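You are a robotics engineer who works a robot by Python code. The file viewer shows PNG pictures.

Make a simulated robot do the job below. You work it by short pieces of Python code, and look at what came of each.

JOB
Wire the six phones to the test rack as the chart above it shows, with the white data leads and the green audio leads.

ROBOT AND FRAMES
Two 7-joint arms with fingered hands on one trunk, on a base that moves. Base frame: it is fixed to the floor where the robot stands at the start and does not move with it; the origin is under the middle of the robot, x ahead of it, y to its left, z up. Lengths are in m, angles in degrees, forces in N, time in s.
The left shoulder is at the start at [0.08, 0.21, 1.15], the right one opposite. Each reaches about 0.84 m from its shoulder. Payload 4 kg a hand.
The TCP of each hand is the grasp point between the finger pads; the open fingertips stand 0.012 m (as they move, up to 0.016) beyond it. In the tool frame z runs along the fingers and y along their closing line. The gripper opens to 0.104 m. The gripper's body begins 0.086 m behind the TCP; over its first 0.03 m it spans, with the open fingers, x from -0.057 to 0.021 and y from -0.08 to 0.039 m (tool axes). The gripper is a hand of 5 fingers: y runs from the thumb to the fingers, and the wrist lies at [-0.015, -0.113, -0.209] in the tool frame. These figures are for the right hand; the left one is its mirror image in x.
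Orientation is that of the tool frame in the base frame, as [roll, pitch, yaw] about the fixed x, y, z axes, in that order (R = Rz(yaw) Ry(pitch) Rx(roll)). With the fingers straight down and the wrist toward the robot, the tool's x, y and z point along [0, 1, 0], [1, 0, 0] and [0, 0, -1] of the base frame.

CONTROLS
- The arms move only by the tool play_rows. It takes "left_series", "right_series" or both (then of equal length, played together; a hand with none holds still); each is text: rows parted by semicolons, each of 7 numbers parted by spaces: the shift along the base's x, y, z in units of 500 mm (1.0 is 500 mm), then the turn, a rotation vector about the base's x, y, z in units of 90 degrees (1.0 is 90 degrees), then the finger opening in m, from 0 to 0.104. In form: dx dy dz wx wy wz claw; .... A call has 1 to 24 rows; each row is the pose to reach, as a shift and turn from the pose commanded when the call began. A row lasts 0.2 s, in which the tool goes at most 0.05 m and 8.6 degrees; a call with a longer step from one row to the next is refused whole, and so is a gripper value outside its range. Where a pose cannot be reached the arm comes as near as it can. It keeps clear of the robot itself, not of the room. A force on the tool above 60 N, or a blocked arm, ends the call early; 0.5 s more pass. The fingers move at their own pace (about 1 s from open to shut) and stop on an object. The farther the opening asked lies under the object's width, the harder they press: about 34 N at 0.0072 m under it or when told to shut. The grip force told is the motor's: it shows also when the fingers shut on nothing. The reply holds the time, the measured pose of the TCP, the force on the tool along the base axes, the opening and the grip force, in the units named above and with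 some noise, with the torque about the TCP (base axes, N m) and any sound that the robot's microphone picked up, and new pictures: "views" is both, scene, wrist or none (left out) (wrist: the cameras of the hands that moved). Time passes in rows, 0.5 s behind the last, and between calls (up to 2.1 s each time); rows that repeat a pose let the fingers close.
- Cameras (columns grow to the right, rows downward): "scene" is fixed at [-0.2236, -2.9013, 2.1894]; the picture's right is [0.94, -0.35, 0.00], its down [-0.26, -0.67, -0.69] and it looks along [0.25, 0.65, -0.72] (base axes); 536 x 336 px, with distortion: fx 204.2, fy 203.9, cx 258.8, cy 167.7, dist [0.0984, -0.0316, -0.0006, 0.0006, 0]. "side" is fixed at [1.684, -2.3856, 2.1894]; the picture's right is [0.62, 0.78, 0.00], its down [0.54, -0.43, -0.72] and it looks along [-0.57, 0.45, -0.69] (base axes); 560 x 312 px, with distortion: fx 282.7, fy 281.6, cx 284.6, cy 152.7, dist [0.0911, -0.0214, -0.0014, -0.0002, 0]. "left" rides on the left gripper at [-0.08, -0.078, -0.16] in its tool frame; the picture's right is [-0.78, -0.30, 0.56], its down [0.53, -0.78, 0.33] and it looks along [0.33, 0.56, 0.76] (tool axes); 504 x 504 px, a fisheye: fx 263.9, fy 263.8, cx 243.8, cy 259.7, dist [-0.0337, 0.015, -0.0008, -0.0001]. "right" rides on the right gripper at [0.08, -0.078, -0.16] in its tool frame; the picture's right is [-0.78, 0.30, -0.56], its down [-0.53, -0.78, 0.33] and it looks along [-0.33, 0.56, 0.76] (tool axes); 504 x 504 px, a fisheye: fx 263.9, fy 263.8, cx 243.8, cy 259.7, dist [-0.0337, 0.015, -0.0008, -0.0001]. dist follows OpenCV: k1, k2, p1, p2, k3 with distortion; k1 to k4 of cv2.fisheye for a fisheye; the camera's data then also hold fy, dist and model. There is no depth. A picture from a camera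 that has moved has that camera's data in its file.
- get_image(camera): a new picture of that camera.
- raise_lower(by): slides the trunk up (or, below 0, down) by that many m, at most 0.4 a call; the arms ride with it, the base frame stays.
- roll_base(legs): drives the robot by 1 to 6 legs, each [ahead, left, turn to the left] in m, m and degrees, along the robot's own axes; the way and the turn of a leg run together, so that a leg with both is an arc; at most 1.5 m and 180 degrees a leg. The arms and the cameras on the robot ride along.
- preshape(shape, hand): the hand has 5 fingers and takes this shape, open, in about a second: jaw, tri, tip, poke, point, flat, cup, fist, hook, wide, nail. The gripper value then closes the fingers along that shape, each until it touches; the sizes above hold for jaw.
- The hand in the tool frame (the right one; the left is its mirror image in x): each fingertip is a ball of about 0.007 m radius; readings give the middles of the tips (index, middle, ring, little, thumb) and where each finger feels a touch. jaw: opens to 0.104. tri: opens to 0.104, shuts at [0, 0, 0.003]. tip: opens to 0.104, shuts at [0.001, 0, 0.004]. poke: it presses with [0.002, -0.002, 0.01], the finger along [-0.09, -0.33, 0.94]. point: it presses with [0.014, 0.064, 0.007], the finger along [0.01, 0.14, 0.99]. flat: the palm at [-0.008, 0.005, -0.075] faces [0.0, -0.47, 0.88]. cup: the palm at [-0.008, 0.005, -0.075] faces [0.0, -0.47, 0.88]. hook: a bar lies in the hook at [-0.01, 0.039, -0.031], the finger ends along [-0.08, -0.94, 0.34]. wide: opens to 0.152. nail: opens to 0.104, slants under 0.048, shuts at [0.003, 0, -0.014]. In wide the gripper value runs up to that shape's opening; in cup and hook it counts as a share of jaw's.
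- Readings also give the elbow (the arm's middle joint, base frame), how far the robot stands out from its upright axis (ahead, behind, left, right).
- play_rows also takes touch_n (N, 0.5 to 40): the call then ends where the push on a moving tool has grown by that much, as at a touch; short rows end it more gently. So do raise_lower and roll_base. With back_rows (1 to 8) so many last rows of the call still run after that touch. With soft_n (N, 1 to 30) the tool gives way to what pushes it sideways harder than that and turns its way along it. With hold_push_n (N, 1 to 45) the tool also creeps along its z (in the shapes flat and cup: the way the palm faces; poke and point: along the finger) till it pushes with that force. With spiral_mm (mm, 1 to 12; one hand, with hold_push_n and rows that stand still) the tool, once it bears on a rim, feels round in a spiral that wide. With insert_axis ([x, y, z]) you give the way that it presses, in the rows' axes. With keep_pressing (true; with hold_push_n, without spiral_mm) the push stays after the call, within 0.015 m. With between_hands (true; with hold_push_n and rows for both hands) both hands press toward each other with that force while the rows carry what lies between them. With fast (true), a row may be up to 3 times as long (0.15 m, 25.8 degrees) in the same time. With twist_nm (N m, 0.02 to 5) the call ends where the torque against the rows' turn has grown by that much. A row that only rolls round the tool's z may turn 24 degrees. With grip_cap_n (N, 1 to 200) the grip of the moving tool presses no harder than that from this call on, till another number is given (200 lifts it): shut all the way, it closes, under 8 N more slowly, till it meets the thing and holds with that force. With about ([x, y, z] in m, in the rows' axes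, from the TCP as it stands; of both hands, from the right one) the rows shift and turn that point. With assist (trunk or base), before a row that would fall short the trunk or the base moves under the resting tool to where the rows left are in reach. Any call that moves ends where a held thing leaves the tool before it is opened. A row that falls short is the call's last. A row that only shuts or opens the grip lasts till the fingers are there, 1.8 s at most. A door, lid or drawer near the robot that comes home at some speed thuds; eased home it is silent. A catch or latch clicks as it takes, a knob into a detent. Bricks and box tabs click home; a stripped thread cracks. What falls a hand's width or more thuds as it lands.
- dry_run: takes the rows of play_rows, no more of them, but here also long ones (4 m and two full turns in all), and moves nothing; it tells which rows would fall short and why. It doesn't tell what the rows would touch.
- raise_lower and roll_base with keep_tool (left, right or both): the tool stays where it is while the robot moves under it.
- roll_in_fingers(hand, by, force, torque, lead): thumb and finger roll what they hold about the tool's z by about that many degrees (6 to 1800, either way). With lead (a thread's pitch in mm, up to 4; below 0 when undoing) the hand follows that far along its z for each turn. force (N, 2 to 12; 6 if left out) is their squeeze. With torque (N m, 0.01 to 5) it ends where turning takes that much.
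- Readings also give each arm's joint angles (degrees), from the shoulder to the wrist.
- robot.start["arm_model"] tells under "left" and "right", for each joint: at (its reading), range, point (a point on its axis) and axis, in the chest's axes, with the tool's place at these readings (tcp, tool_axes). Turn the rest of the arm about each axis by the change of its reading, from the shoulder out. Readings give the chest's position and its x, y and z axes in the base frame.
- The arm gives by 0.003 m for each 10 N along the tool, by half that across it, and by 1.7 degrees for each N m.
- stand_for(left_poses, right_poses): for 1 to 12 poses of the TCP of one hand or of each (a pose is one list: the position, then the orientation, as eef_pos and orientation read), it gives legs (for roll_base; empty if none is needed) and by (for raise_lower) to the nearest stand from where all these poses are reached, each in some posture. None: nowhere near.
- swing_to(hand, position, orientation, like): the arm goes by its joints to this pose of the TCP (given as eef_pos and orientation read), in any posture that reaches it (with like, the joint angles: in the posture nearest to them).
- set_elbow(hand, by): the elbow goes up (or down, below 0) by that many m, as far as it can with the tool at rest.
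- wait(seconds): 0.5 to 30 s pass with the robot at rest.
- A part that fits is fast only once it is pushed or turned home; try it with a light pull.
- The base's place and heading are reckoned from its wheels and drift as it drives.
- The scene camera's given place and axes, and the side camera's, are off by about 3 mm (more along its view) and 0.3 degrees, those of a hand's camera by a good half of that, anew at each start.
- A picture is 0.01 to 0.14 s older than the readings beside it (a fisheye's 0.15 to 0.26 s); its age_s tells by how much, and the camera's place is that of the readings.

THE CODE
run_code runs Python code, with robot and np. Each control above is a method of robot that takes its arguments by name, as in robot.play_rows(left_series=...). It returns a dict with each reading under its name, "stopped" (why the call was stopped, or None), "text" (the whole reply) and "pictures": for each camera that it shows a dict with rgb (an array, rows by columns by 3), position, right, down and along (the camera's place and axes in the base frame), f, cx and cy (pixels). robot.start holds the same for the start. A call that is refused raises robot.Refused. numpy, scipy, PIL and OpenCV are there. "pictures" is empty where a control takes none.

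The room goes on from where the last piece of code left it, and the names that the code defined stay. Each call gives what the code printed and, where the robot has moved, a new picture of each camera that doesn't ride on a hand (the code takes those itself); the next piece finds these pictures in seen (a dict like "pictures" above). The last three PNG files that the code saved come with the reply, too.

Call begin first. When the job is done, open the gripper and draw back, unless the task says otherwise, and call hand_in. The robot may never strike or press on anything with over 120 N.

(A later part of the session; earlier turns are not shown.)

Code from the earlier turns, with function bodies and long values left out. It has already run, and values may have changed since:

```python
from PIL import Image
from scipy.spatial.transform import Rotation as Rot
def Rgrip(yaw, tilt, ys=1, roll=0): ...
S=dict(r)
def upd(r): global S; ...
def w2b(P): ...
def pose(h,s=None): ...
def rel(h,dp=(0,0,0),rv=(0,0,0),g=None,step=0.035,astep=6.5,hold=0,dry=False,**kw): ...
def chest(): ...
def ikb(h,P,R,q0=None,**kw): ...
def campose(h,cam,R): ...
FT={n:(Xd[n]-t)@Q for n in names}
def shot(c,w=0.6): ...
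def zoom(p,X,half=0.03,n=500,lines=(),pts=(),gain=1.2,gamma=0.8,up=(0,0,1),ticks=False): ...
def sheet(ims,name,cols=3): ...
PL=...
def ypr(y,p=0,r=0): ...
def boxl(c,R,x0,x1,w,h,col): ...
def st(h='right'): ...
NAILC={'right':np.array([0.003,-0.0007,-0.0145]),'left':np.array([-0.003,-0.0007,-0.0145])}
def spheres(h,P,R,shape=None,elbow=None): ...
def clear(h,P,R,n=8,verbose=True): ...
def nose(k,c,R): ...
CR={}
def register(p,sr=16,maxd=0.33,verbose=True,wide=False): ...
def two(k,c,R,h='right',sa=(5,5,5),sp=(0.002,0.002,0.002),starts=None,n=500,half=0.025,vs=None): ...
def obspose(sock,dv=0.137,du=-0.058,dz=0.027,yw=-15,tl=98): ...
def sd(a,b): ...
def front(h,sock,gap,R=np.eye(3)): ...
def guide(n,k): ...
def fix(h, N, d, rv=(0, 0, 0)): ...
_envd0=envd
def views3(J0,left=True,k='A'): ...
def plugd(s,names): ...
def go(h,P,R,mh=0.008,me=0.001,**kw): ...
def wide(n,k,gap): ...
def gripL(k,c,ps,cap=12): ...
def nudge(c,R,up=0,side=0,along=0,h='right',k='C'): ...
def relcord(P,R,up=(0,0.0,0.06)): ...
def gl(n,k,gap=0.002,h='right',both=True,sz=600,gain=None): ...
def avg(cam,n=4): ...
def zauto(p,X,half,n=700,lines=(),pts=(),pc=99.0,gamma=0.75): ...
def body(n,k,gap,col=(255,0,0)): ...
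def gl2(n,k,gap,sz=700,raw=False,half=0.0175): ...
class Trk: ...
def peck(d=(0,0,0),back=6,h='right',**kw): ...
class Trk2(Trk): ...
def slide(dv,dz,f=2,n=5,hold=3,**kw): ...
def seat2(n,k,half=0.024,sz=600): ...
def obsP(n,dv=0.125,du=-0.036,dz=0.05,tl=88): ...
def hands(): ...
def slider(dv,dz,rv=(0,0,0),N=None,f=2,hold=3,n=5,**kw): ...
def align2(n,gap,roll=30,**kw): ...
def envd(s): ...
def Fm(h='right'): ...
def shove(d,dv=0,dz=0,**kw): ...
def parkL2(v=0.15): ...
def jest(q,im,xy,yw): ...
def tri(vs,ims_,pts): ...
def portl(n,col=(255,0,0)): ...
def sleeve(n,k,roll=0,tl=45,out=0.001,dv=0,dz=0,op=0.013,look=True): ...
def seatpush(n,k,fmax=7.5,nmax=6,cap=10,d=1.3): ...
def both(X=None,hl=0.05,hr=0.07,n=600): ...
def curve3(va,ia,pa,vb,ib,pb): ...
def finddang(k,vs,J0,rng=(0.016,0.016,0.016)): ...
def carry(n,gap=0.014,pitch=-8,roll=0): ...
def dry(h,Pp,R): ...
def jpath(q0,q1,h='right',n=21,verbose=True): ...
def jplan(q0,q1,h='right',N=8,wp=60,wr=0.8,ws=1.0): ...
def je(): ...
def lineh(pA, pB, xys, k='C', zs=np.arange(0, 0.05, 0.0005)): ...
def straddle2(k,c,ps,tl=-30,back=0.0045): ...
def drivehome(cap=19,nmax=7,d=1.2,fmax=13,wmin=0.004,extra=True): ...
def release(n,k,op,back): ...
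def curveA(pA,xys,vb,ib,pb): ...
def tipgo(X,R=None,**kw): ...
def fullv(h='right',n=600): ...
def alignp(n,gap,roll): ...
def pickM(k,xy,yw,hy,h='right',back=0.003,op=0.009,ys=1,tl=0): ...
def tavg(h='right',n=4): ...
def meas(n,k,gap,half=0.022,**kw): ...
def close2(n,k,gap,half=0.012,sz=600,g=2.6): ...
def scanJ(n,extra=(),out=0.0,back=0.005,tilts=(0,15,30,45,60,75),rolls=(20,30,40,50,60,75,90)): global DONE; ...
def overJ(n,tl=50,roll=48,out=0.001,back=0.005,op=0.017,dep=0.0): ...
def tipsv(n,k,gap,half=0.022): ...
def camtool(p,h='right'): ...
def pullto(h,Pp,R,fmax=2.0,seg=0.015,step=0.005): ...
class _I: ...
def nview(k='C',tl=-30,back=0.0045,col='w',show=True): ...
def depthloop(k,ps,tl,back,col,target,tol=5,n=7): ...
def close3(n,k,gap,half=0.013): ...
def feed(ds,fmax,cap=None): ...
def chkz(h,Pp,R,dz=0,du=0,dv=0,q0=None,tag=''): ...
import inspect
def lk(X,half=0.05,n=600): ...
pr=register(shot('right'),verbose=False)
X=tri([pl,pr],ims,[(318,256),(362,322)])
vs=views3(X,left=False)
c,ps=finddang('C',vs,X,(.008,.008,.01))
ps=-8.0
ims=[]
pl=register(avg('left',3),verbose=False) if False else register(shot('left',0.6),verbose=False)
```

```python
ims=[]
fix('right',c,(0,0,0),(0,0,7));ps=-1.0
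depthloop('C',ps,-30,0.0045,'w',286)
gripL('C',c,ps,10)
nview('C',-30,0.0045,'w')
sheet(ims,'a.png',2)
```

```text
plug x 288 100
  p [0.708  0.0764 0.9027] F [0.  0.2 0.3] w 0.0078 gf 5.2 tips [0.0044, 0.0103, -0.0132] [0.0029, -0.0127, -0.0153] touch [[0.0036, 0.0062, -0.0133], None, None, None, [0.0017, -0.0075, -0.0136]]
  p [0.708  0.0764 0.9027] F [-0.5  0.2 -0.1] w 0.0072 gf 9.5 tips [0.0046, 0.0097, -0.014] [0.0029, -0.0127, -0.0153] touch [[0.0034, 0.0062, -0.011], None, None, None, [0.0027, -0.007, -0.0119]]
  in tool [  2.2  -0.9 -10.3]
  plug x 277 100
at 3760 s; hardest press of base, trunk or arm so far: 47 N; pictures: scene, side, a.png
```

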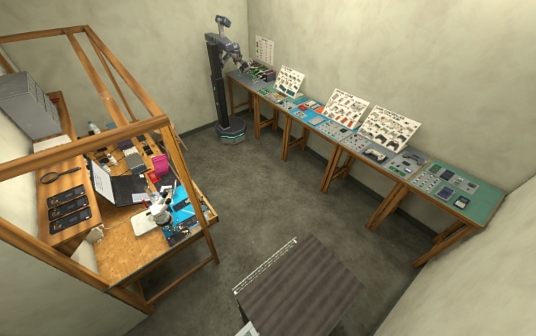

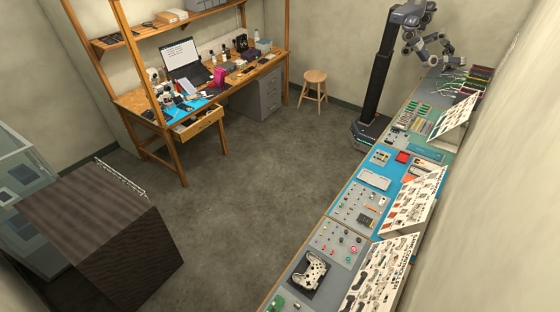

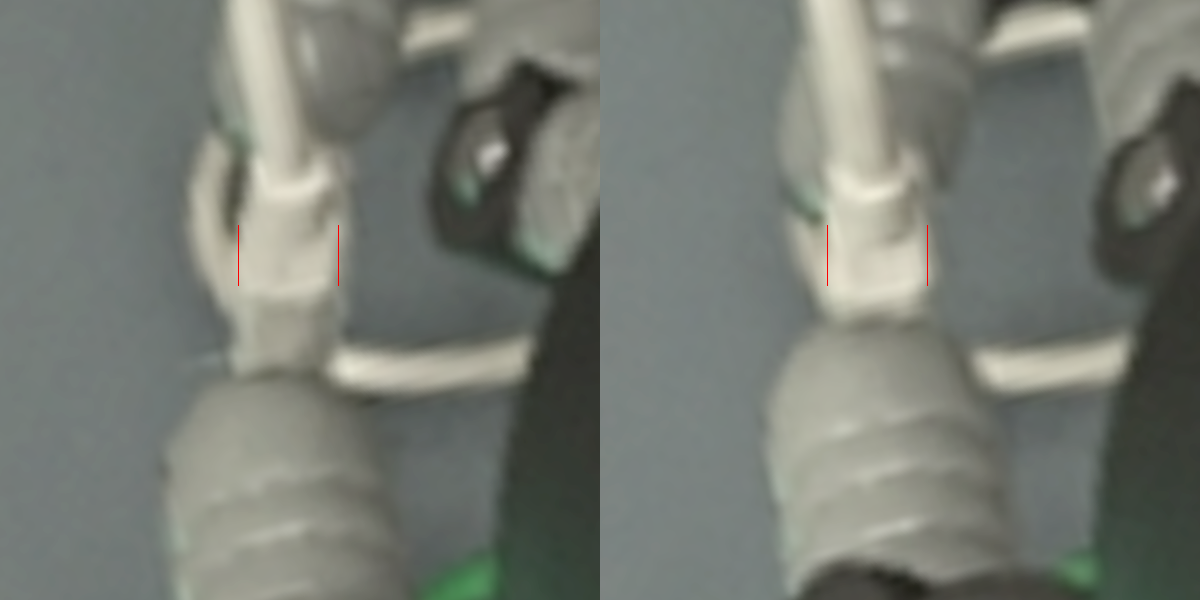

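```python
ims=[]
rel('left',g=0.05,hold=3);st('left')
Pl,Rl=pose('left');go('left',Pl+[0,0.0,0.05],Rl,step=0.015);st('left');st()
pl=register(shot('left',0.6),verbose=False);pr=shot('right',0.3)
ims.append(Image.fromarray(pl['rgb']).resize((700,700),Image.LANCZOS));ims.append(Image.fromarray(pr['rgb']).resize((700,700),Image.LANCZOS))
sheet(ims,'a.png',2)
print(S['left_joint angles'],S['right_joint angles'],chest()[0])
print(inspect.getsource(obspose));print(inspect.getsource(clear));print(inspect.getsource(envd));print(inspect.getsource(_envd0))
```

```text
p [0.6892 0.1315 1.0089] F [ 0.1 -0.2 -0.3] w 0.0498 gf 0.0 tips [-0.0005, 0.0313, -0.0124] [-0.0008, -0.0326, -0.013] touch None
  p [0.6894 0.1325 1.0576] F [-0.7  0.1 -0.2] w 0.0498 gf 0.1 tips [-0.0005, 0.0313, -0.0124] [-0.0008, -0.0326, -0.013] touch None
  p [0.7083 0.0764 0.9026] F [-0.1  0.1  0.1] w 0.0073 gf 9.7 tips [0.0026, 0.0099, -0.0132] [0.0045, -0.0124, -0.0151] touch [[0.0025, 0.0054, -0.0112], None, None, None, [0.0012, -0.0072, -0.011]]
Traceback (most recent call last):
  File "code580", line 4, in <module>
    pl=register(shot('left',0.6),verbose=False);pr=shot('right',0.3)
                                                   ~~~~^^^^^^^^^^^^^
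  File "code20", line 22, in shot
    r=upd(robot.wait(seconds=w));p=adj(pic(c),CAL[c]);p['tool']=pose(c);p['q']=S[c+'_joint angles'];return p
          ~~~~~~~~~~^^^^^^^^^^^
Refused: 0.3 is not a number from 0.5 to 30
at 3764 s; hardest press of base, trunk or arm so far: 47 N; pictures: scene, side
```

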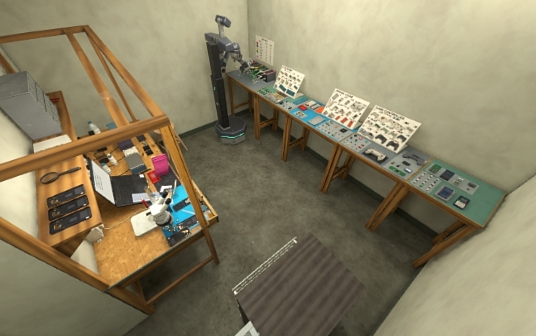

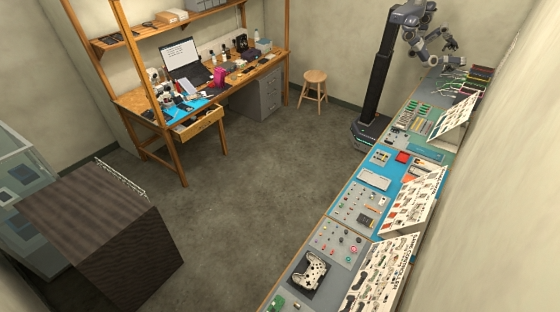

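```python
pr=shot('right',0.5)
ims.append(Image.fromarray(pl['rgb']).resize((700,700),Image.LANCZOS));ims.append(Image.fromarray(pr['rgb']).resize((700,700),Image.LANCZOS))
sheet(ims,'a.png',2)
print(S['left_joint angles'],S['right_joint angles'],chest()[0])
```

```text
[7.5, 4.1, -10.1, 138.7, -23.2, -110.6, 24.6] [-23.5, 50.5, -41.0, 35.6, 78.3, -73.9, -45.3] [ 0.335  -0.1174  1.3178]
at 3765 s; hardest press of base, trunk or arm so far: 47 N; pictures: scene, side, a.png
```

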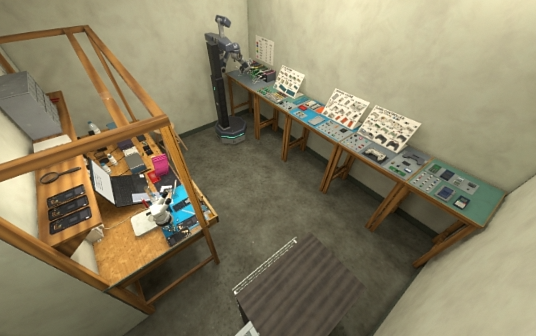

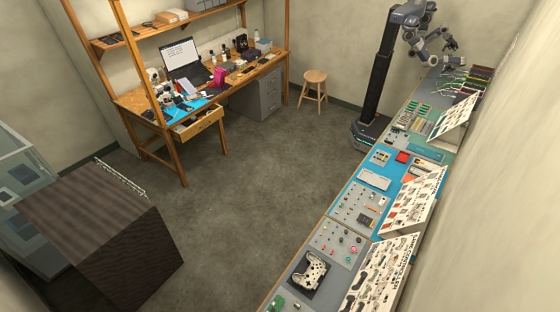

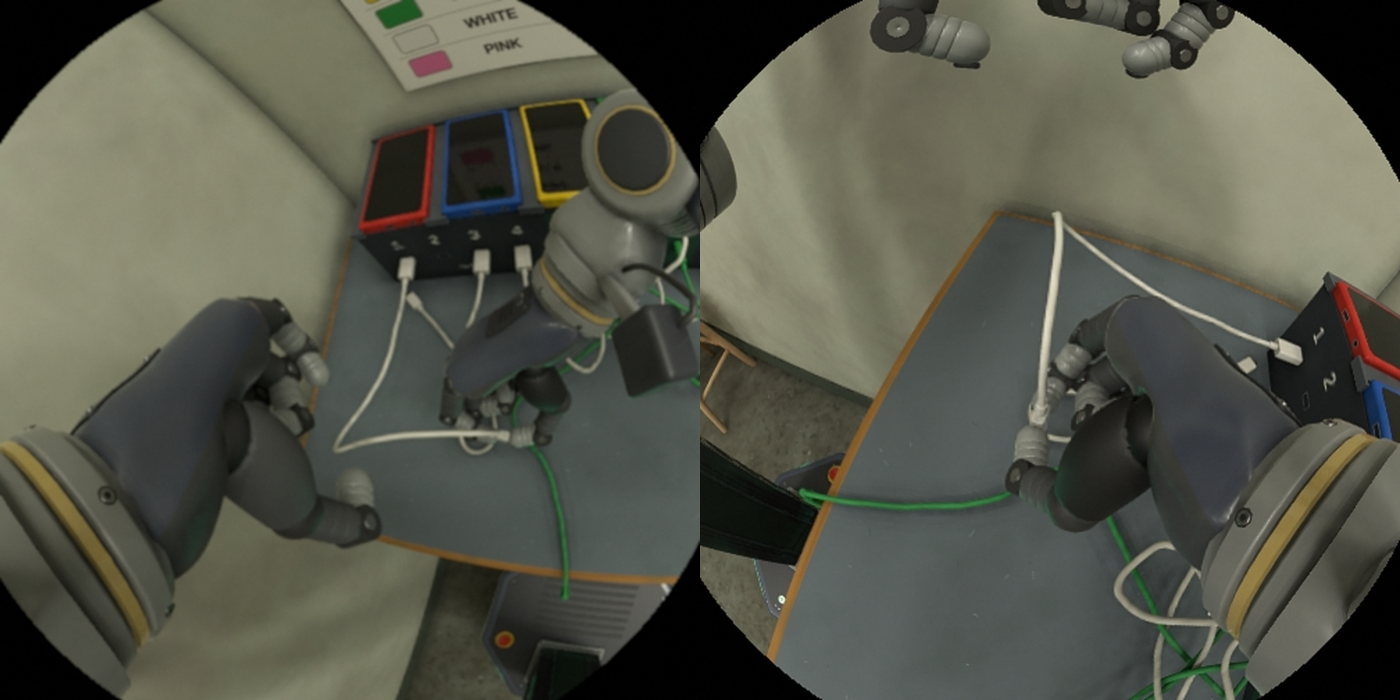

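```python
def simpath(h,poses,dz=0,q0=None,n=4):
    oh='left' if h=='right' else 'right';so=spheres(oh,*pose(oh),elbow=w2b(S[oh+'_elbow']));P0,R0=pose(h);q=np.array(S[h+'_joint angles'] if q0 is None else q0,float);d=np.array([0,0,dz])
    for P,R in poses:
        rv=Rot.from_matrix(R@R0.T).as_rotvec();m={};em=0;mm=999
        for t in np.linspace(0,1,n+1)[1:]:
            Pt=P0+(np.array(P)-P0)*t;Rt=Rot.from_rotvec(rv*t).as_matrix()@R0;q,e,mg,pts=ikb(h,Pt-d,Rt,q);pts=pts+d;s=spheres(h,Pt,Rt,elbow=pts[3]);ev=envd(s);ev['hand']=sd(s,so)
            for k in ev: m[k]=min(m.get(k,9),ev[k])
            em=max(em,e);mm=min(mm,mg)
        print(np.round(P,3),'e',round(em,3),'m',round(mm),q.round(),'elb',pts[3].round(2),{k:round(float(v),3) for k,v in m.items() if v<0.03});P0,R0=np.array(P),R
    return q
q=simpath('left',[([0.70,0.15,1.12],Rgrip(125,0,-1)),([0.72,0.16,1.14],Rgrip(70,15,-1)),([0.76,0.16,1.16],Rgrip(25,45,-1)),([0.80,0.16,1.20],Rgrip(0,70,-1))])
for n_ in ('blueC','blueJ'):
    Pl,Rl=obspose(n_,dv=0.13,du=-0.038,dz=0.055,tl=88);print(Pl)
    for dz in (0,-0.055,-0.11): chkz('left',Pl+Rl@NAILC['left'],Rl,dz=dz,q0=q)
P,Rt=front('right','blueC',0.002)
for dz in (0,-0.055,-0.11): chkz('right',P+Rt@NAILC['right'],Rt,dz=dz)
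```

```text
[0.7  0.15 1.12] e 0.013 m 3 [-64.  80.  82. 137. -67. -72. -37.] elb [ 0.52 -0.19  1.27] {}
[0.72 0.16 1.14] e 0.0 m 9 [ -45.   95.   83.  134.  -59.  -90. -112.] elb [ 0.61 -0.14  1.34] {}
[0.76 0.16 1.16] e 0.014 m 3 [ -31.   93.   91.  132.  -41. -112. -169.] elb [ 0.66 -0.09  1.33] {}
[0.8  0.16 1.2 ] e 0.154 m 3 [  63.   25.  -20.  120.   79.  -91. -113.] elb [0.46 0.19 1.04] {'wall': 0.023}
[1.0068 0.112  1.0912]
 left e 0.018 m 3 [  30.   36.   -9.   59.   92.  -73. -169.] elb [0.56 0.17 1.06] {}
 left e 0.0 m 9 [  33.   40.  -14.   66.   93.  -72. -163.] elb [0.56 0.19 1.02] {}
 left e 0.0 m 18 [  35.   44.  -17.   70.   92.  -71. -154.] elb [0.58 0.2  0.98] {}
[1.0068 0.0854 1.0911]
 left e 0.012 m 3 [  28.   34.  -11.   63.   92.  -70. -169.] elb [0.55 0.16 1.06] {}
 left e 0.0 m 11 [  32.   38.  -16.   69.   92.  -68. -161.] elb [0.56 0.18 1.01] {}
 left e 0.0 m 20 [  34.   43.  -19.   73.   91.  -67. -152.] elb [0.57 0.2  0.97] {}
 right e 0.0 m 56 [-20.  41. -53.  58. -12. -28. -22.] elb [ 0.59 -0.28  1.08] {'rack': 0.013}
 right e 0.0 m 64 [-16.  45. -58.  66.  -3. -36. -26.] elb [ 0.61 -0.29  1.05] {'rack': 0.013}
 right e 0.0 m 69 [-14.  51. -60.  71.   4. -43. -28.] elb [ 0.63 -0.29  1.01] {'rack': 0.013}
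at 3765 s; hardest press of base, trunk or arm so far: 47 N; pictures: none, as the robot has not moved
```

```python
q=simpath('left',[([0.72,0.18,1.05],Rgrip(95,10,-1)),([0.77,0.19,1.05],Rgrip(60,25,-1)),([0.83,0.19,1.06],Rgrip(30,45,-1)),([0.88,0.18,1.10],Rgrip(5,65,-1)),([0.92,0.16,1.15],Rgrip(-5,75,-1))])
print()
q=simpath('left',[([0.72,0.16,1.05],Rgrip(95,10,-1)),([0.77,0.15,1.06],Rgrip(60,25,-1)),([0.83,0.15,1.08],Rgrip(30,45,-1)),([0.90,0.15,1.11],Rgrip(0,75,-1))])
```

```text
[0.72 0.18 1.05] e 0.0 m 8 [   9.    8.    9.  132.   -2. -101.  -17.] elb [0.44 0.09 1.02] {}
[0.77 0.19 1.05] e 0.0 m 17 [ 25.  11.  -1. 124.  16. -94. -54.] elb [0.45 0.11 1.02] {}
[0.83 0.19 1.06] e 0.0 m 25 [ 48.  13. -20. 115.  38. -81. -90.] elb [0.45 0.13 1.02] {}
[0.88 0.18 1.1 ] e 0.0 m 34 [  62.   23.  -33.  101.   70.  -75. -124.] elb [0.46 0.18 1.03] {'wall': 0.019}
[0.92 0.16 1.15] e 0.0 m 38 [  59.   33.  -36.   92.   85.  -70. -134.] elb [0.49 0.23 1.06] {'wall': 0.006}

[0.72 0.16 1.05] e 0.0 m 8 [   4.    7.    9.  132.   -5. -101.  -13.] elb [0.43 0.09 1.02] {}
[0.77 0.15 1.06] e 0.0 m 16 [ 11.  11.   3. 127.   9. -95. -48.] elb [0.45 0.1  1.02] {}
[0.83 0.15 1.08] e 0.0 m 21 [ 37.  13. -16. 120.  32. -82. -83.] elb [0.45 0.12 1.02] {}
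[0.9  0.15 1.11] e 0.0 m 30 [  58.   21.  -32.   98.   76.  -69. -137.] elb [0.46 0.17 1.03] {}
at 3765 s; hardest press of base, trunk or arm so far: 47 N; pictures: none, as the robot has not moved
```

```python
for P,R in [([0.72,0.16,1.05],Rgrip(95,10,-1)),([0.77,0.15,1.06],Rgrip(60,25,-1)),([0.83,0.15,1.08],Rgrip(30,45,-1)),([0.90,0.15,1.11],Rgrip(0,75,-1))]:
    go('left',np.array(P),R,g=0.02);print(w2b(S['left_elbow']).round(2),S['left_joint angles'])
st()
for dz in (-0.055,-0.11):
    simpath('left',[pose('left')],dz=dz,n=1);simpath('right',[pose('right')],dz=dz,n=1)
```

```text
[0.43 0.09 1.02] [16.2, 6.7, -3.4, 133.8, -3.9, -102.2, -11.8]
[0.45 0.1  1.02] [18.8, 10.9, -4.3, 127.8, 10.1, -95.5, -46.5]
[0.46 0.11 1.02] [24.3, 12.0, -2.9, 120.6, 30.5, -83.5, -85.4]
[0.48 0.13 1.03] [31.7, 18.1, 1.4, 99.0, 69.1, -78.2, -140.0]
  p [0.708  0.0765 0.9026] F [-0.2  0.1 -0.8] w 0.0072 gf 10.2 tips [0.0035, 0.011, -0.0135] [0.0032, -0.0135, -0.0151] touch [[0.0019, 0.0046, -0.011], None, None, None, [0.0018, -0.0072, -0.0113]]
[0.902 0.151 1.109] e 0.0 m 40 [  47.   26.  -19.  102.   72.  -75. -128.] elb [0.49 0.18 0.98] {}
[0.708 0.077 0.903] e 0.0 m 38 [-19.  54. -47.  44.  82. -77. -37.] elb [ 0.63 -0.27  1.07] {}
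[0.902 0.151 1.109] e 0.0 m 39 [  50.   35.  -22.  104.   74.  -76. -118.] elb [0.51 0.21 0.95] {}
[0.708 0.077 0.903] e 0.0 m 36 [-16.  58. -51.  51.  86. -79. -29.] elb [ 0.65 -0.28  1.04] {}
at 3774 s; hardest press of base, trunk or arm so far: 47 N; pictures: scene, side
```

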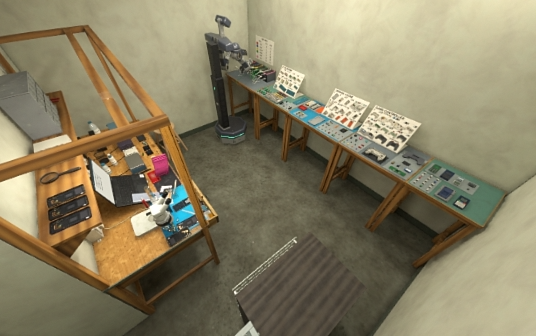

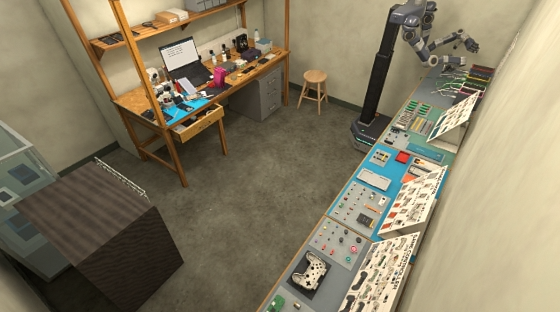

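```python
rel('right',[0,0,0.03],step=0.015)
r=upd(robot.raise_lower(by=-0.10,keep_tool='both'));print(r['stopped'],chest()[0],w2b(S['left_elbow']).round(2),pose('left')[0],pose('right')[0]);st()
P,Rt=front('right','blueC',0.10,ypr(0,50,0))
P2,Rt2=front('right','blueC',0.014)
simpath('right',[(pose('right')[0]+[0,0,0.05],pose('right')[1]),(P+[0,-0.01,0.03],Rt),(P2,Rt2)])
```

```text
None [ 0.3354 -0.1168  1.2195] [0.53 0.17 0.95] [0.9021 0.1507 1.1087] [0.7068 0.0766 0.9336]
  p [0.7068 0.0766 0.9336] F [ 0.2 -0.7  0.3] w 0.0072 gf 10.1 tips [0.0035, 0.011, -0.0135] [0.0032, -0.0135, -0.0151] touch [[0.0021, 0.0048, -0.0111], None, None, None, [0.0027, -0.0069, -0.0119]]
[0.707 0.077 0.984] e 0.0 m 35 [-12.  67. -59.  56.  95. -80. -22.] elb [ 0.68 -0.29  1.09] {}
[0.793 0.088 0.983] e 0.0 m 39 [-10.  71. -67.  68.  68. -65. -24.] elb [ 0.69 -0.3   1.12] {'hand': 0.011}
[0.885 0.098 0.96 ] e 0.0 m 54 [-13.  51. -65.  73.   2. -43. -23.] elb [ 0.63 -0.3   1.02] {'rack': 0.025, 'hand': 0.013}
at 3777 s; hardest press of base, trunk or arm so far: 47 N; pictures: scene, side
```

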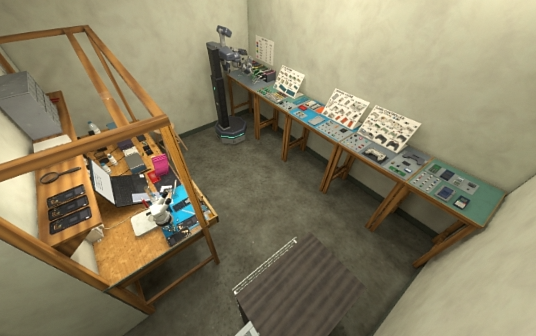

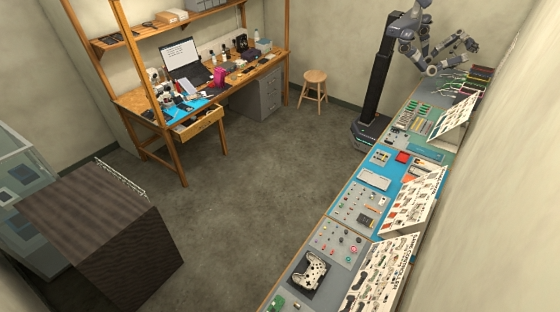

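```python
Pl,Rl=obspose('blueC',dv=0.13,du=-0.038,dz=0.055,tl=88)
simpath('left',[(Pl+[-0.015,0.025,0.015],Rl),(Pl,Rl)])
go('left',Pl+[-0.015,0.025,0.015],Rl);print(w2b(S['left_elbow']).round(2),S['left_joint angles'])
simpath('right',[(pose('right')[0]+[0,0,0.05],pose('right')[1]),(P+[0,-0.01,0.03],Rt),(P2,Rt2)])
```

```text
[0.992 0.137 1.106] e 0.0 m 18 [  39.   44.  -17.   72.   94.  -74. -154.] elb [0.57 0.21 0.99] {'wall': -0.004}
[1.007 0.112 1.091] e 0.0 m 16 [  34.   43.  -15.   70.   91.  -72. -156.] elb [0.57 0.2  0.99] {'wall': 0.002}
Traceback (most recent call last):
  File "code586", line 3, in <module>
    go('left',Pl+[-0.015,0.025,0.015],Rl);print(w2b(S['left_elbow']).round(2),S['left_joint angles'])
    ~~^^^^^^^^^^^^^^^^^^^^^^^^^^^^^^^^^^^
  File "code229", line 8, in go
    if envd(spheres(h,P,R))['wall']<0.004: raise RuntimeError('wall')
                                           ^^^^^^^^^^^^^^^^^^^^^^^^^^
RuntimeError: wall
at 3777 s; hardest press of base, trunk or arm so far: 47 N; pictures: none, as the robot has not moved
```

```python
P2,Rt2=front('right','blueC',0.0)
so=spheres('right',P2,Rt2)
for dv,du,dz,yw,tl in [(0.13,-0.038,0.055,-15,88),(0.12,-0.038,0.055,-15,88),(0.13,-0.038,0.055,-5,88),(0.125,-0.036,0.05,-5,88),(0.125,-0.036,0.05,0,88),(0.12,-0.036,0.05,-5,88),(0.12,-0.036,0.05,-10,88),(0.115,-0.036,0.045,-10,88)]:
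    Pl,Rl=obspose('blueC',dv=dv,du=du,dz=dz,yw=yw,tl=tl);q,e,m,pts=ikb('left',Pl,Rl);s=spheres('left',Pl,Rl,elbow=pts[3]);i=np.argmax(s[:,1]+s[:,3])
    cam=FT['blueC']+[du,dv,dz];d=(FT['blueC']-cam);d/=np.linalg.norm(d);ang=np.degrees(np.arccos(d@(Rl@CR['left'][:,2])))
    print((dv,du,dz,yw,tl),'m',round(m),'elb',pts[3].round(2),'left wall',round(0.338-s[i,1]-s[i,3],3),i,'back',round((1.06-s[:,0]-s[:,3]).min(),3),'hands',round(sd(s,so),3),'offaxis',round(ang),{k:round(float(v),3) for k,v in envd(s).items() if v<0.02})
```

```text
(0.13, -0.038, 0.055, -15, 88) m 16 elb [0.58 0.19 0.99] left wall 0.021 82 back 0.051 hands 0.046 offaxis 46 {}
(0.12, -0.038, 0.055, -15, 88) m 17 elb [0.58 0.19 0.98] left wall 0.031 82 back 0.051 hands 0.045 offaxis 47 {}
(0.13, -0.038, 0.055, -5, 88) m 20 elb [0.57 0.19 0.98] left wall 0.028 82 back 0.039 hands 0.057 offaxis 52 {}
(0.125, -0.036, 0.05, -5, 88) m 19 elb [0.57 0.19 0.98] left wall 0.033 82 back 0.037 hands 0.053 offaxis 51 {}
(0.125, -0.036, 0.05, 0, 88) m 21 elb [0.57 0.19 0.98] left wall 0.037 82 back 0.031 hands 0.058 offaxis 54 {}
(0.12, -0.036, 0.05, -5, 88) m 19 elb [0.57 0.19 0.98] left wall 0.038 82 back 0.037 hands 0.052 offaxis 51 {}
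(0.12, -0.036, 0.05, -10, 88) m 18 elb [0.57 0.18 0.98] left wall 0.034 82 back 0.043 hands 0.047 offaxis 48 {}
(0.115, -0.036, 0.045, -10, 88) m 17 elb [0.57 0.18 0.98] left wall 0.039 82 back 0.043 hands 0.042 offaxis 47 {}
at 3777 s; hardest press of base, trunk or arm so far: 47 N; pictures: none, as the robot has not moved
```

```python
Pl,Rl=obspose('blueC',dv=0.12,du=-0.036,dz=0.05,yw=-10,tl=88)
go('left',Pl+[0.0,0.015,0.02],Rl);print(w2b(S['left_elbow']).round(2),S['left_joint angles'])
P2,Rt2=front('right','blueC',0.014)
simpath('right',[(pose('right')[0]+[0,0,0.05],pose('right')[1]),(P+[0,-0.01,0.03],Rt),(P2,Rt2)],n=8)
```

```text
[0.59 0.17 0.99] [26.1, 42.5, -0.7, 72.5, 81.0, -73.7, -152.7]
[0.707 0.076 0.984] e 0.0 m 35 [-12.  67. -59.  56.  95. -80. -22.] elb [ 0.68 -0.3   1.09] {}
[0.793 0.088 0.983] e 0.0 m 37 [-10.  71. -66.  68.  67. -65. -24.] elb [ 0.69 -0.3   1.11] {}
[0.885 0.098 0.96 ] e 0.0 m 52 [-15.  48. -59.  73.   0. -43. -27.] elb [ 0.62 -0.3   1.01] {'rack': 0.025}
at 3779 s; hardest press of base, trunk or arm so far: 47 N; pictures: scene, side
```

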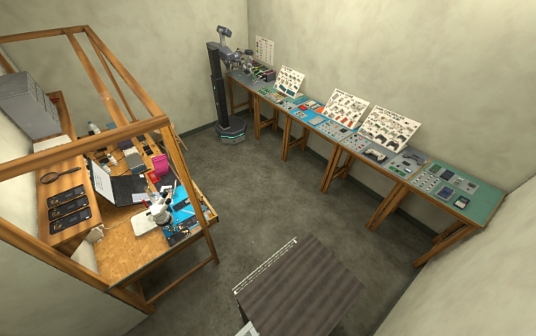

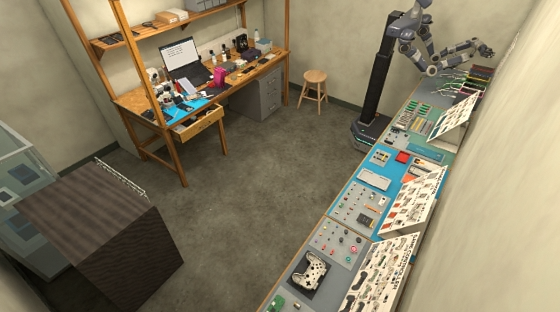

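```python
ims=[]
carry('blueC',0.014,pitch=-5)
go('left',Pl,Rl,hold=1)
gl2('blueC','C',0.014,sz=600,half=0.024)
c,R=two('C',None,None,n=600)
sheet(ims,'a.png',2)
```

```text
p [0.7062 0.0765 0.9844] F [-0.2  0.5 -0.2] w 0.0072 gf 10.1 tips [0.0035, 0.011, -0.0135] [0.0032, -0.0135, -0.0151] touch [[0.002, 0.0051, -0.0112], None, None, None, [0.0015, -0.0069, -0.0122]]
  p [0.7911 0.0886 0.9828] F [-0.4  0.4 -0.5] w 0.0072 gf 10.1 tips [0.0035, 0.011, -0.0135] [0.0032, -0.0135, -0.0151] touch [[0.0018, 0.0053, -0.0116], None, None, None, [0.0023, -0.0072, -0.012]]
  p [0.8823 0.0988 0.9598] F [ 0.3 -0.1 -0.4] w 0.0071 gf 10.1 tips [0.0035, 0.011, -0.0135] [0.0032, -0.0135, -0.0151] touch [[0.0015, 0.0052, -0.0115], None, None, None, [0.0024, -0.0071, -0.0118]]
  reg True True
  p [0.8824 0.0986 0.9597] F [0.2 0.2 0.3] w 0.0071 gf 9.8 tips [0.0035, 0.011, -0.0135] [0.0032, -0.0135, -0.0151] touch [[0.0021, 0.0054, -0.0109], None, None, None, [0.0023, -0.0072, -0.0121]]
fit C c [0.8735 0.0994 0.9634] ypr [ 1.5 -1.9 -2.1] score 28.2 inl 51 / 64
   nose [0.8909 0.0999 0.964 ] in tool [  1.6  -0.2 -10.4]
at 3789 s; hardest press of base, trunk or arm so far: 47 N; pictures: scene, side, a.png
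```

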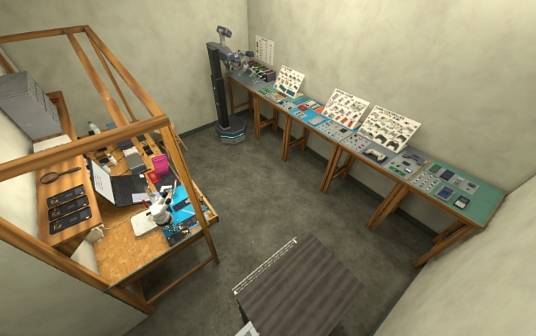

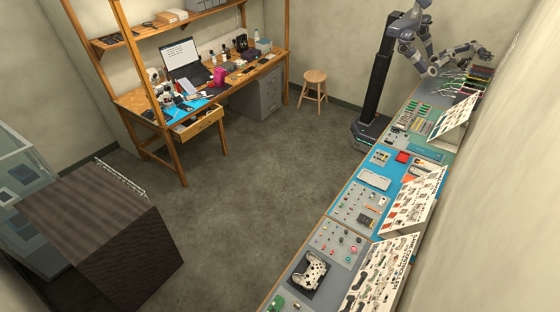

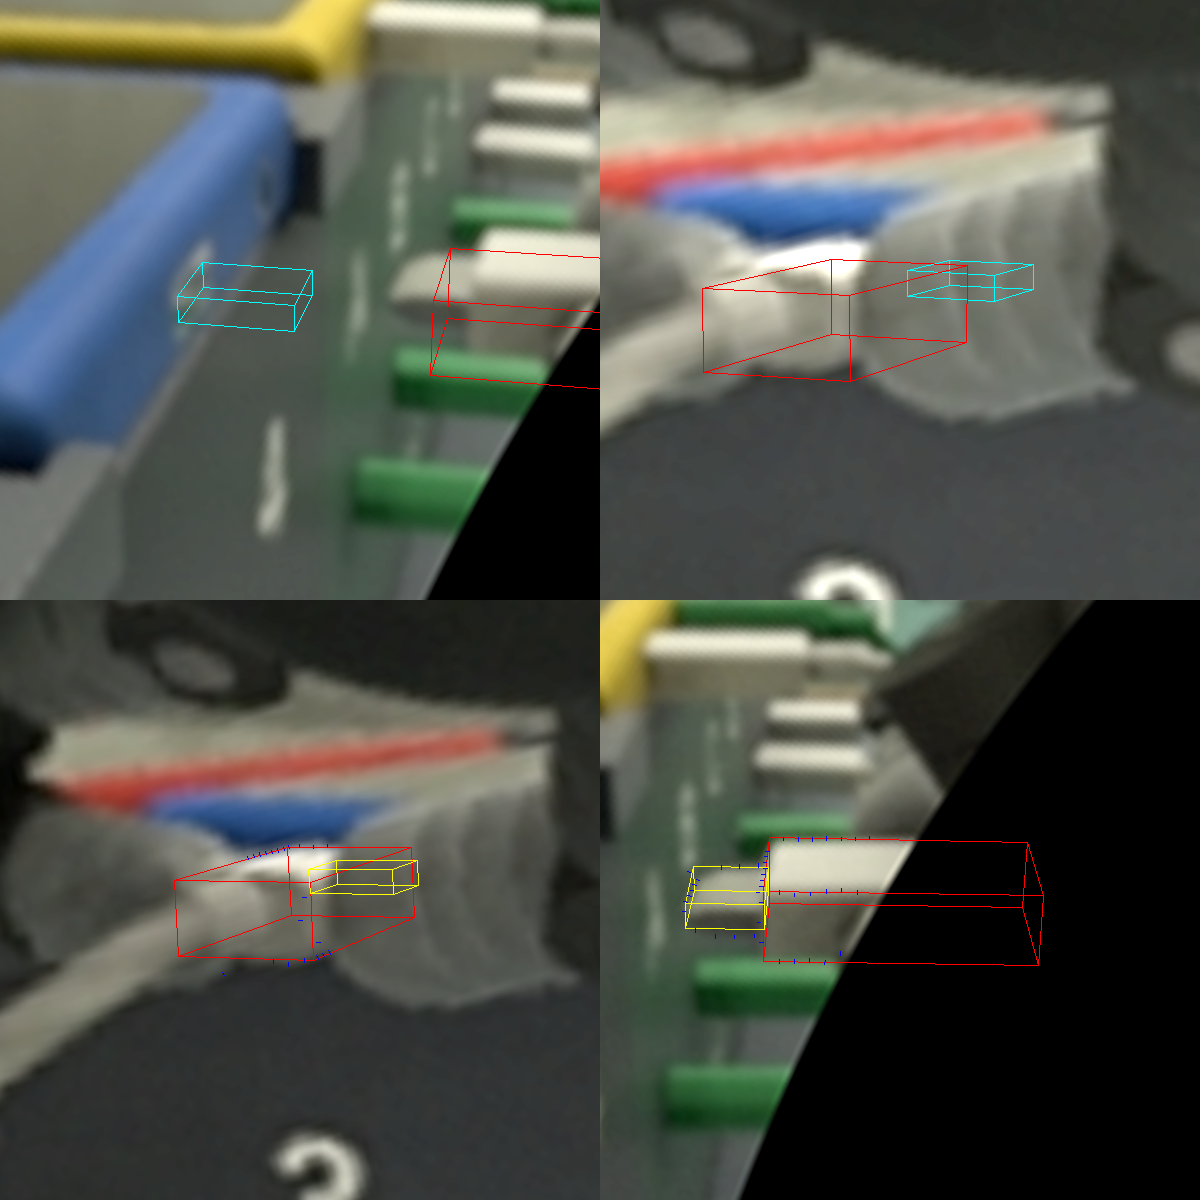

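```python
ims=[]
print(FT['blueC'],PL['C'])
Pl,Rl=obspose('blueC',dv=0.12,du=-0.04,dz=0.045,yw=-17,tl=88)
simpath('left',[(Pl,Rl)]);go('left',Pl,Rl,hold=1)
fix('right',nose('C',c,R),(10.5,-0.4,-1.6),(0,1.5,0))
gl2('blueC','C',0.006,sz=600,half=0.02)
c,R=two('C',None,None,n=600,half=0.02)
sheet(ims,'a.png',2)
```

```text
[0.9078 0.0995 0.9618] {'L': np.float64(0.022239179734204414), 'W': np.float64(0.011767185455288131), 'H': np.float64(0.006153789460370548), 'l': 0.0063, 'w': 0.0079, 'h': 0.0022, 'sr': np.float64(0.0027221903666482953)}
[1.001 0.097 1.081] e 0.0 m 15 [  33.   41.  -15.   70.   92.  -73. -157.] elb [0.57 0.19 0.98] {'wall': 0.03}
  reg True True
  p [0.8934 0.0981 0.9573] F [-0.4 -0.  -0.2] w 0.0071 gf 9.9 tips [0.0035, 0.011, -0.0135] [0.0032, -0.0135, -0.0151] touch [[0.002, 0.0051, -0.0113], None, None, None, [0.0013, -0.0065, -0.0118]]
fit C c [0.8842 0.0987 0.9616] ypr [-1.3 -1.  -0.3] score 26.1 inl 43 / 59
   nose [0.9016 0.0983 0.9619] in tool [  1.9  -0.6 -10. ]
at 3792 s; hardest press of base, trunk or arm so far: 47 N; pictures: scene, side, a.png
```

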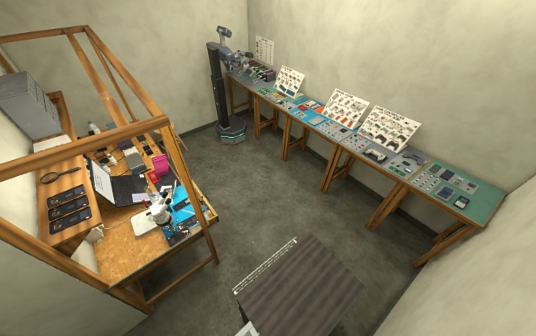

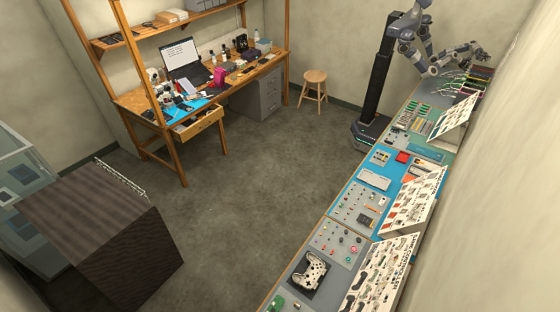

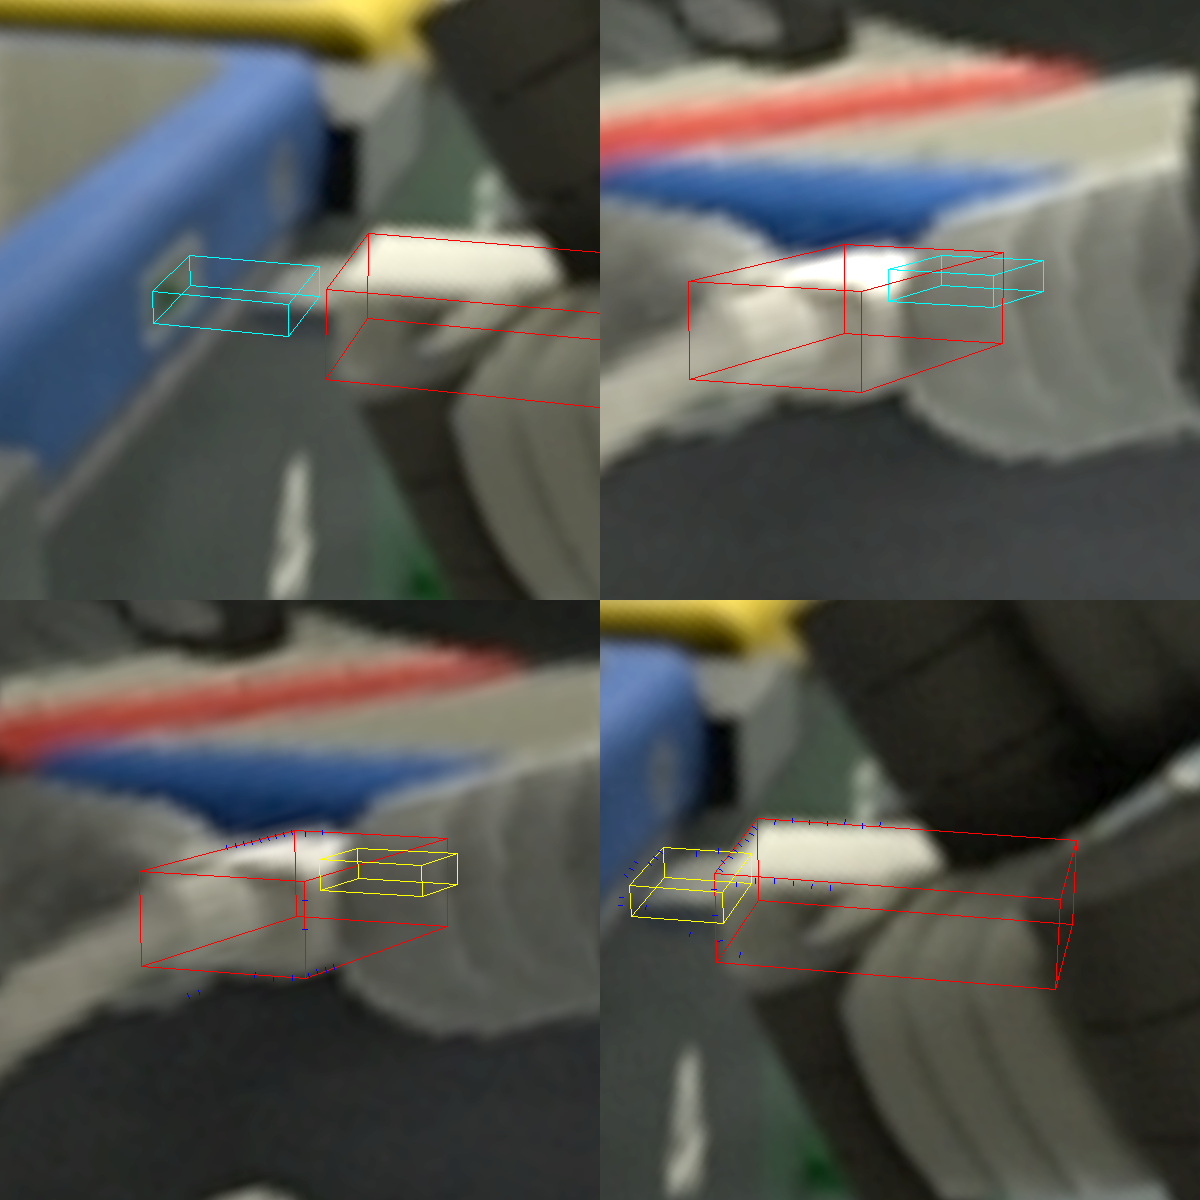

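```python
ims=[]
fix('right',nose('C',c,R),(3.0,1.2,0))
gl2('blueC','C',0.003,sz=600,half=0.018)
Rs=Rgrip(-15,52,-1);Ps=campose('left',FT['blueC']+[-0.03,0.075,0.125],Rs)
simpath('left',[(Ps,Rs)],n=8)
sheet(ims,'a.png',2)
```

```text
reg True True
  p [0.8976 0.0986 0.9575] F [ 0.1  0.3 -0.2] w 0.0071 gf 10.1 tips [0.0035, 0.011, -0.0135] [0.0032, -0.0135, -0.0151] touch [[0.0018, 0.0062, -0.0114], None, None, None, [0.0017, -0.007, -0.0115]]
[1.027 0.054 1.051] e 0.0 m 21 [  34.   64.  -43.   59.   88.  -71. -117.] elb [0.63 0.24 1.08] {'wall': 0.029}
at 3794 s; hardest press of base, trunk or arm so far: 47 N; pictures: scene, side, a.png
```

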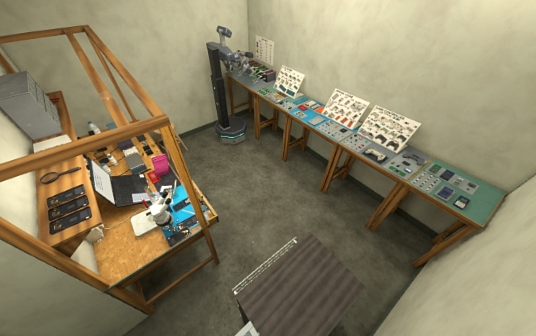

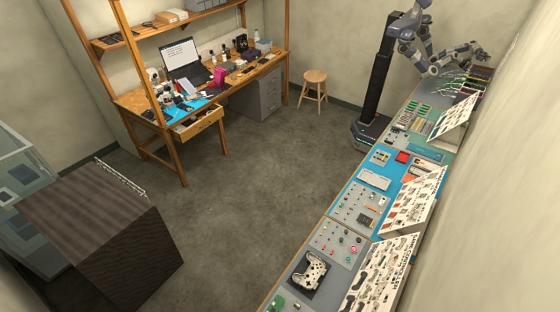

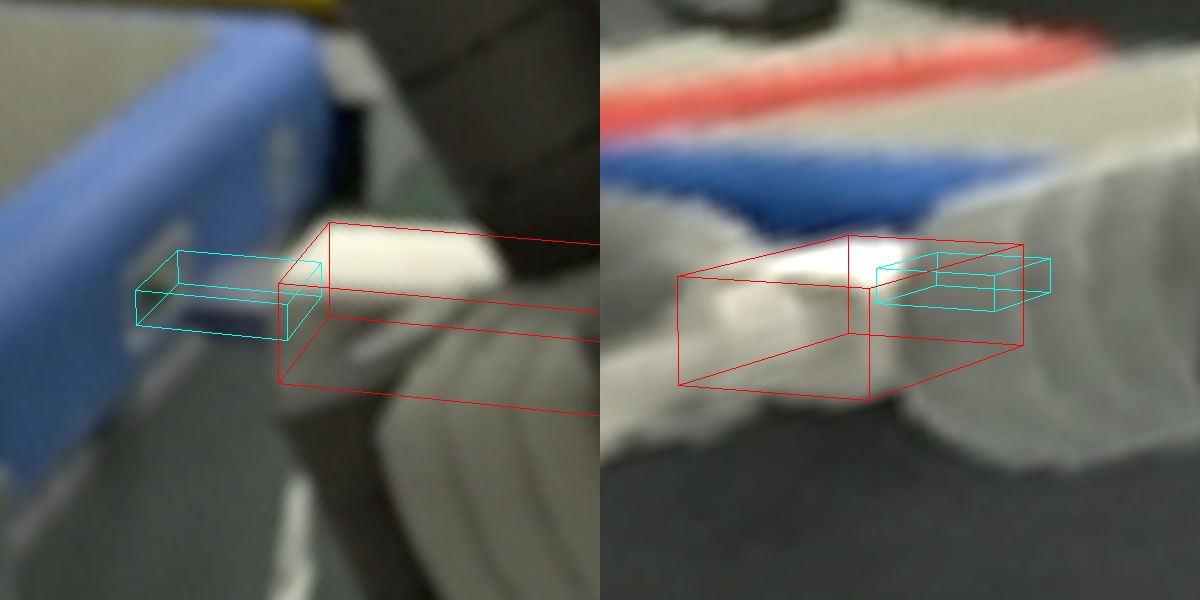

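```python
ims=[]
qlow=gl.q;plow=gl.p
Rs=Rgrip(-15,56,-1);Ps=campose('left',FT['blueC']+[-0.03,0.075,0.115],Rs)
go('left',Ps,Rs,hold=1);print(w2b(S['left_elbow']).round(2),hands())
q=avg('left',4);L=guide('blueC','C')+body('blueC','C',0.003)
ims.append(zauto(q,FT['blueC']+[-0.009,0,0],0.016,700,lines=L));ims.append(zauto(q,FT['blueC']+[-0.009,0,0],0.016,700));print(q['ok'])
sheet(ims,'a.png',2)
```

```text
[0.64 0.17 1.03] 0.032
True
at 3797 s; hardest press of base, trunk or arm so far: 47 N; pictures: scene, side, a.png
```

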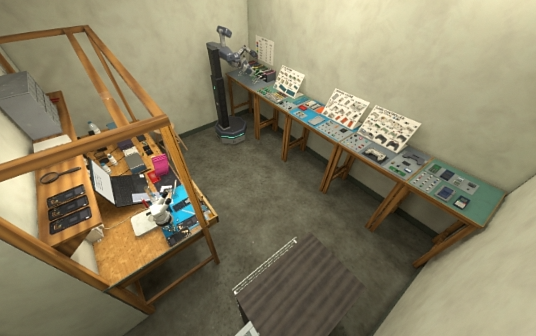

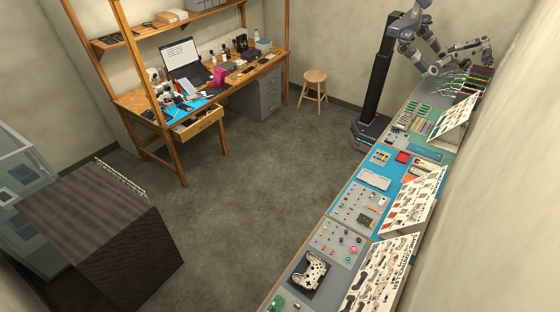

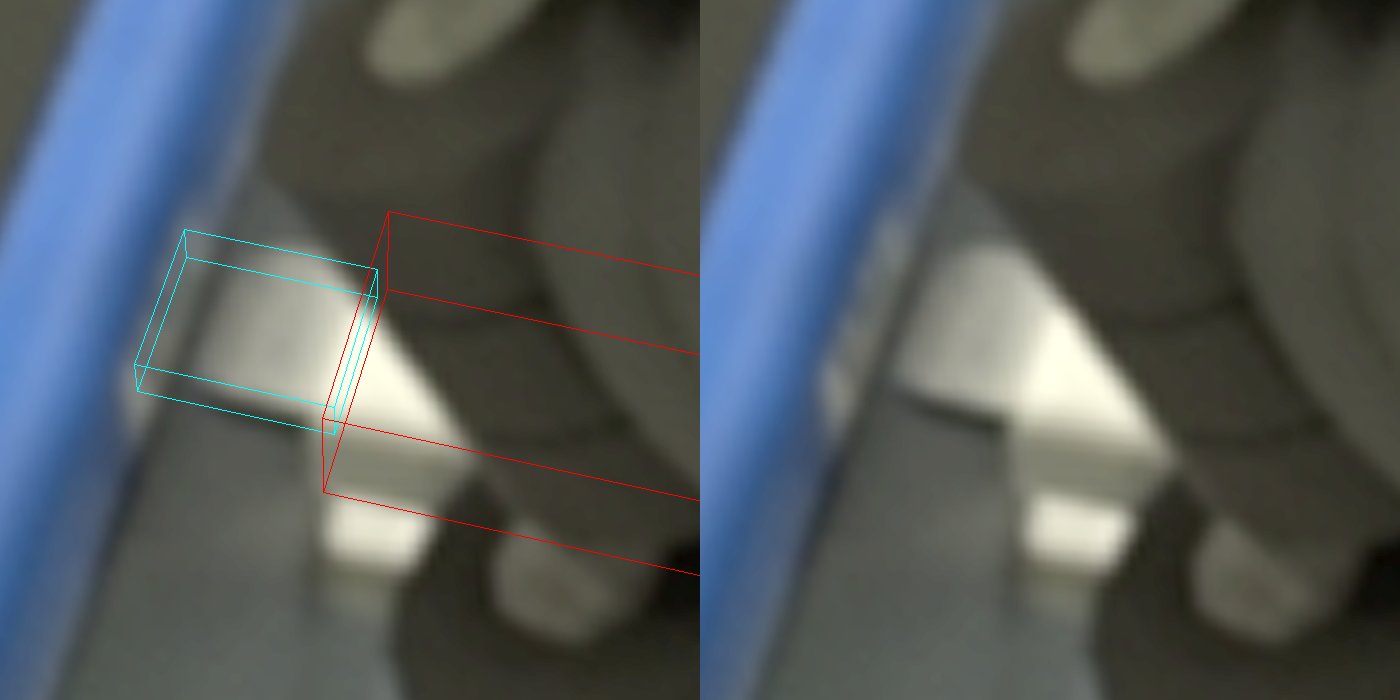

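```python
ims=[]
go('left',Pl,Rl,hold=1)
shove(2.2,0,-0.1);
for d in (1.3,1.3,1.2):
    r=shove(d)
    if Fm()[0]<-1.8: break
gl2('blueC','C',-0.002,sz=600,half=0.018)
sheet(ims,'a.png',2)
```

```text
shove 2.2 F [ 0.1  0.3 -0.1] w 0.0069 gf 10.1  [[0.0019, 0.0058, -0.0103], [0.0011, -0.007, -0.011]]
  shove 1.3 F [-1.2  0.  -0.2] w 0.0068 gf 10.4  [[0.0008, 0.0052, -0.0112], [0.0021, -0.0075, -0.0112]]
  shove 1.3 F [-1.2 -0.2 -1. ] w 0.0068 gf 9.6  [[0.0001, 0.0052, -0.0114], [0.0011, -0.0085, -0.011]]
  shove 1.2 F [-2.8  0.2 -1.2] w 0.0068 gf 9.9  [[0.0004, 0.0054, -0.0094], [0.0005, -0.0072, -0.0106]]
  reg False True
  p [0.901  0.0996 0.9578] F [-2.8  0.2 -1.4] w 0.0068 gf 10.1 tips [0.003, 0.0093, -0.0127] [0.0024, -0.013, -0.0151] touch [[0.001, 0.005, -0.0099], None, None, None, [0.0006, -0.0079, -0.0107]]
at 3805 s; hardest press of base, trunk or arm so far: 47 N; pictures: scene, side, a.png
```

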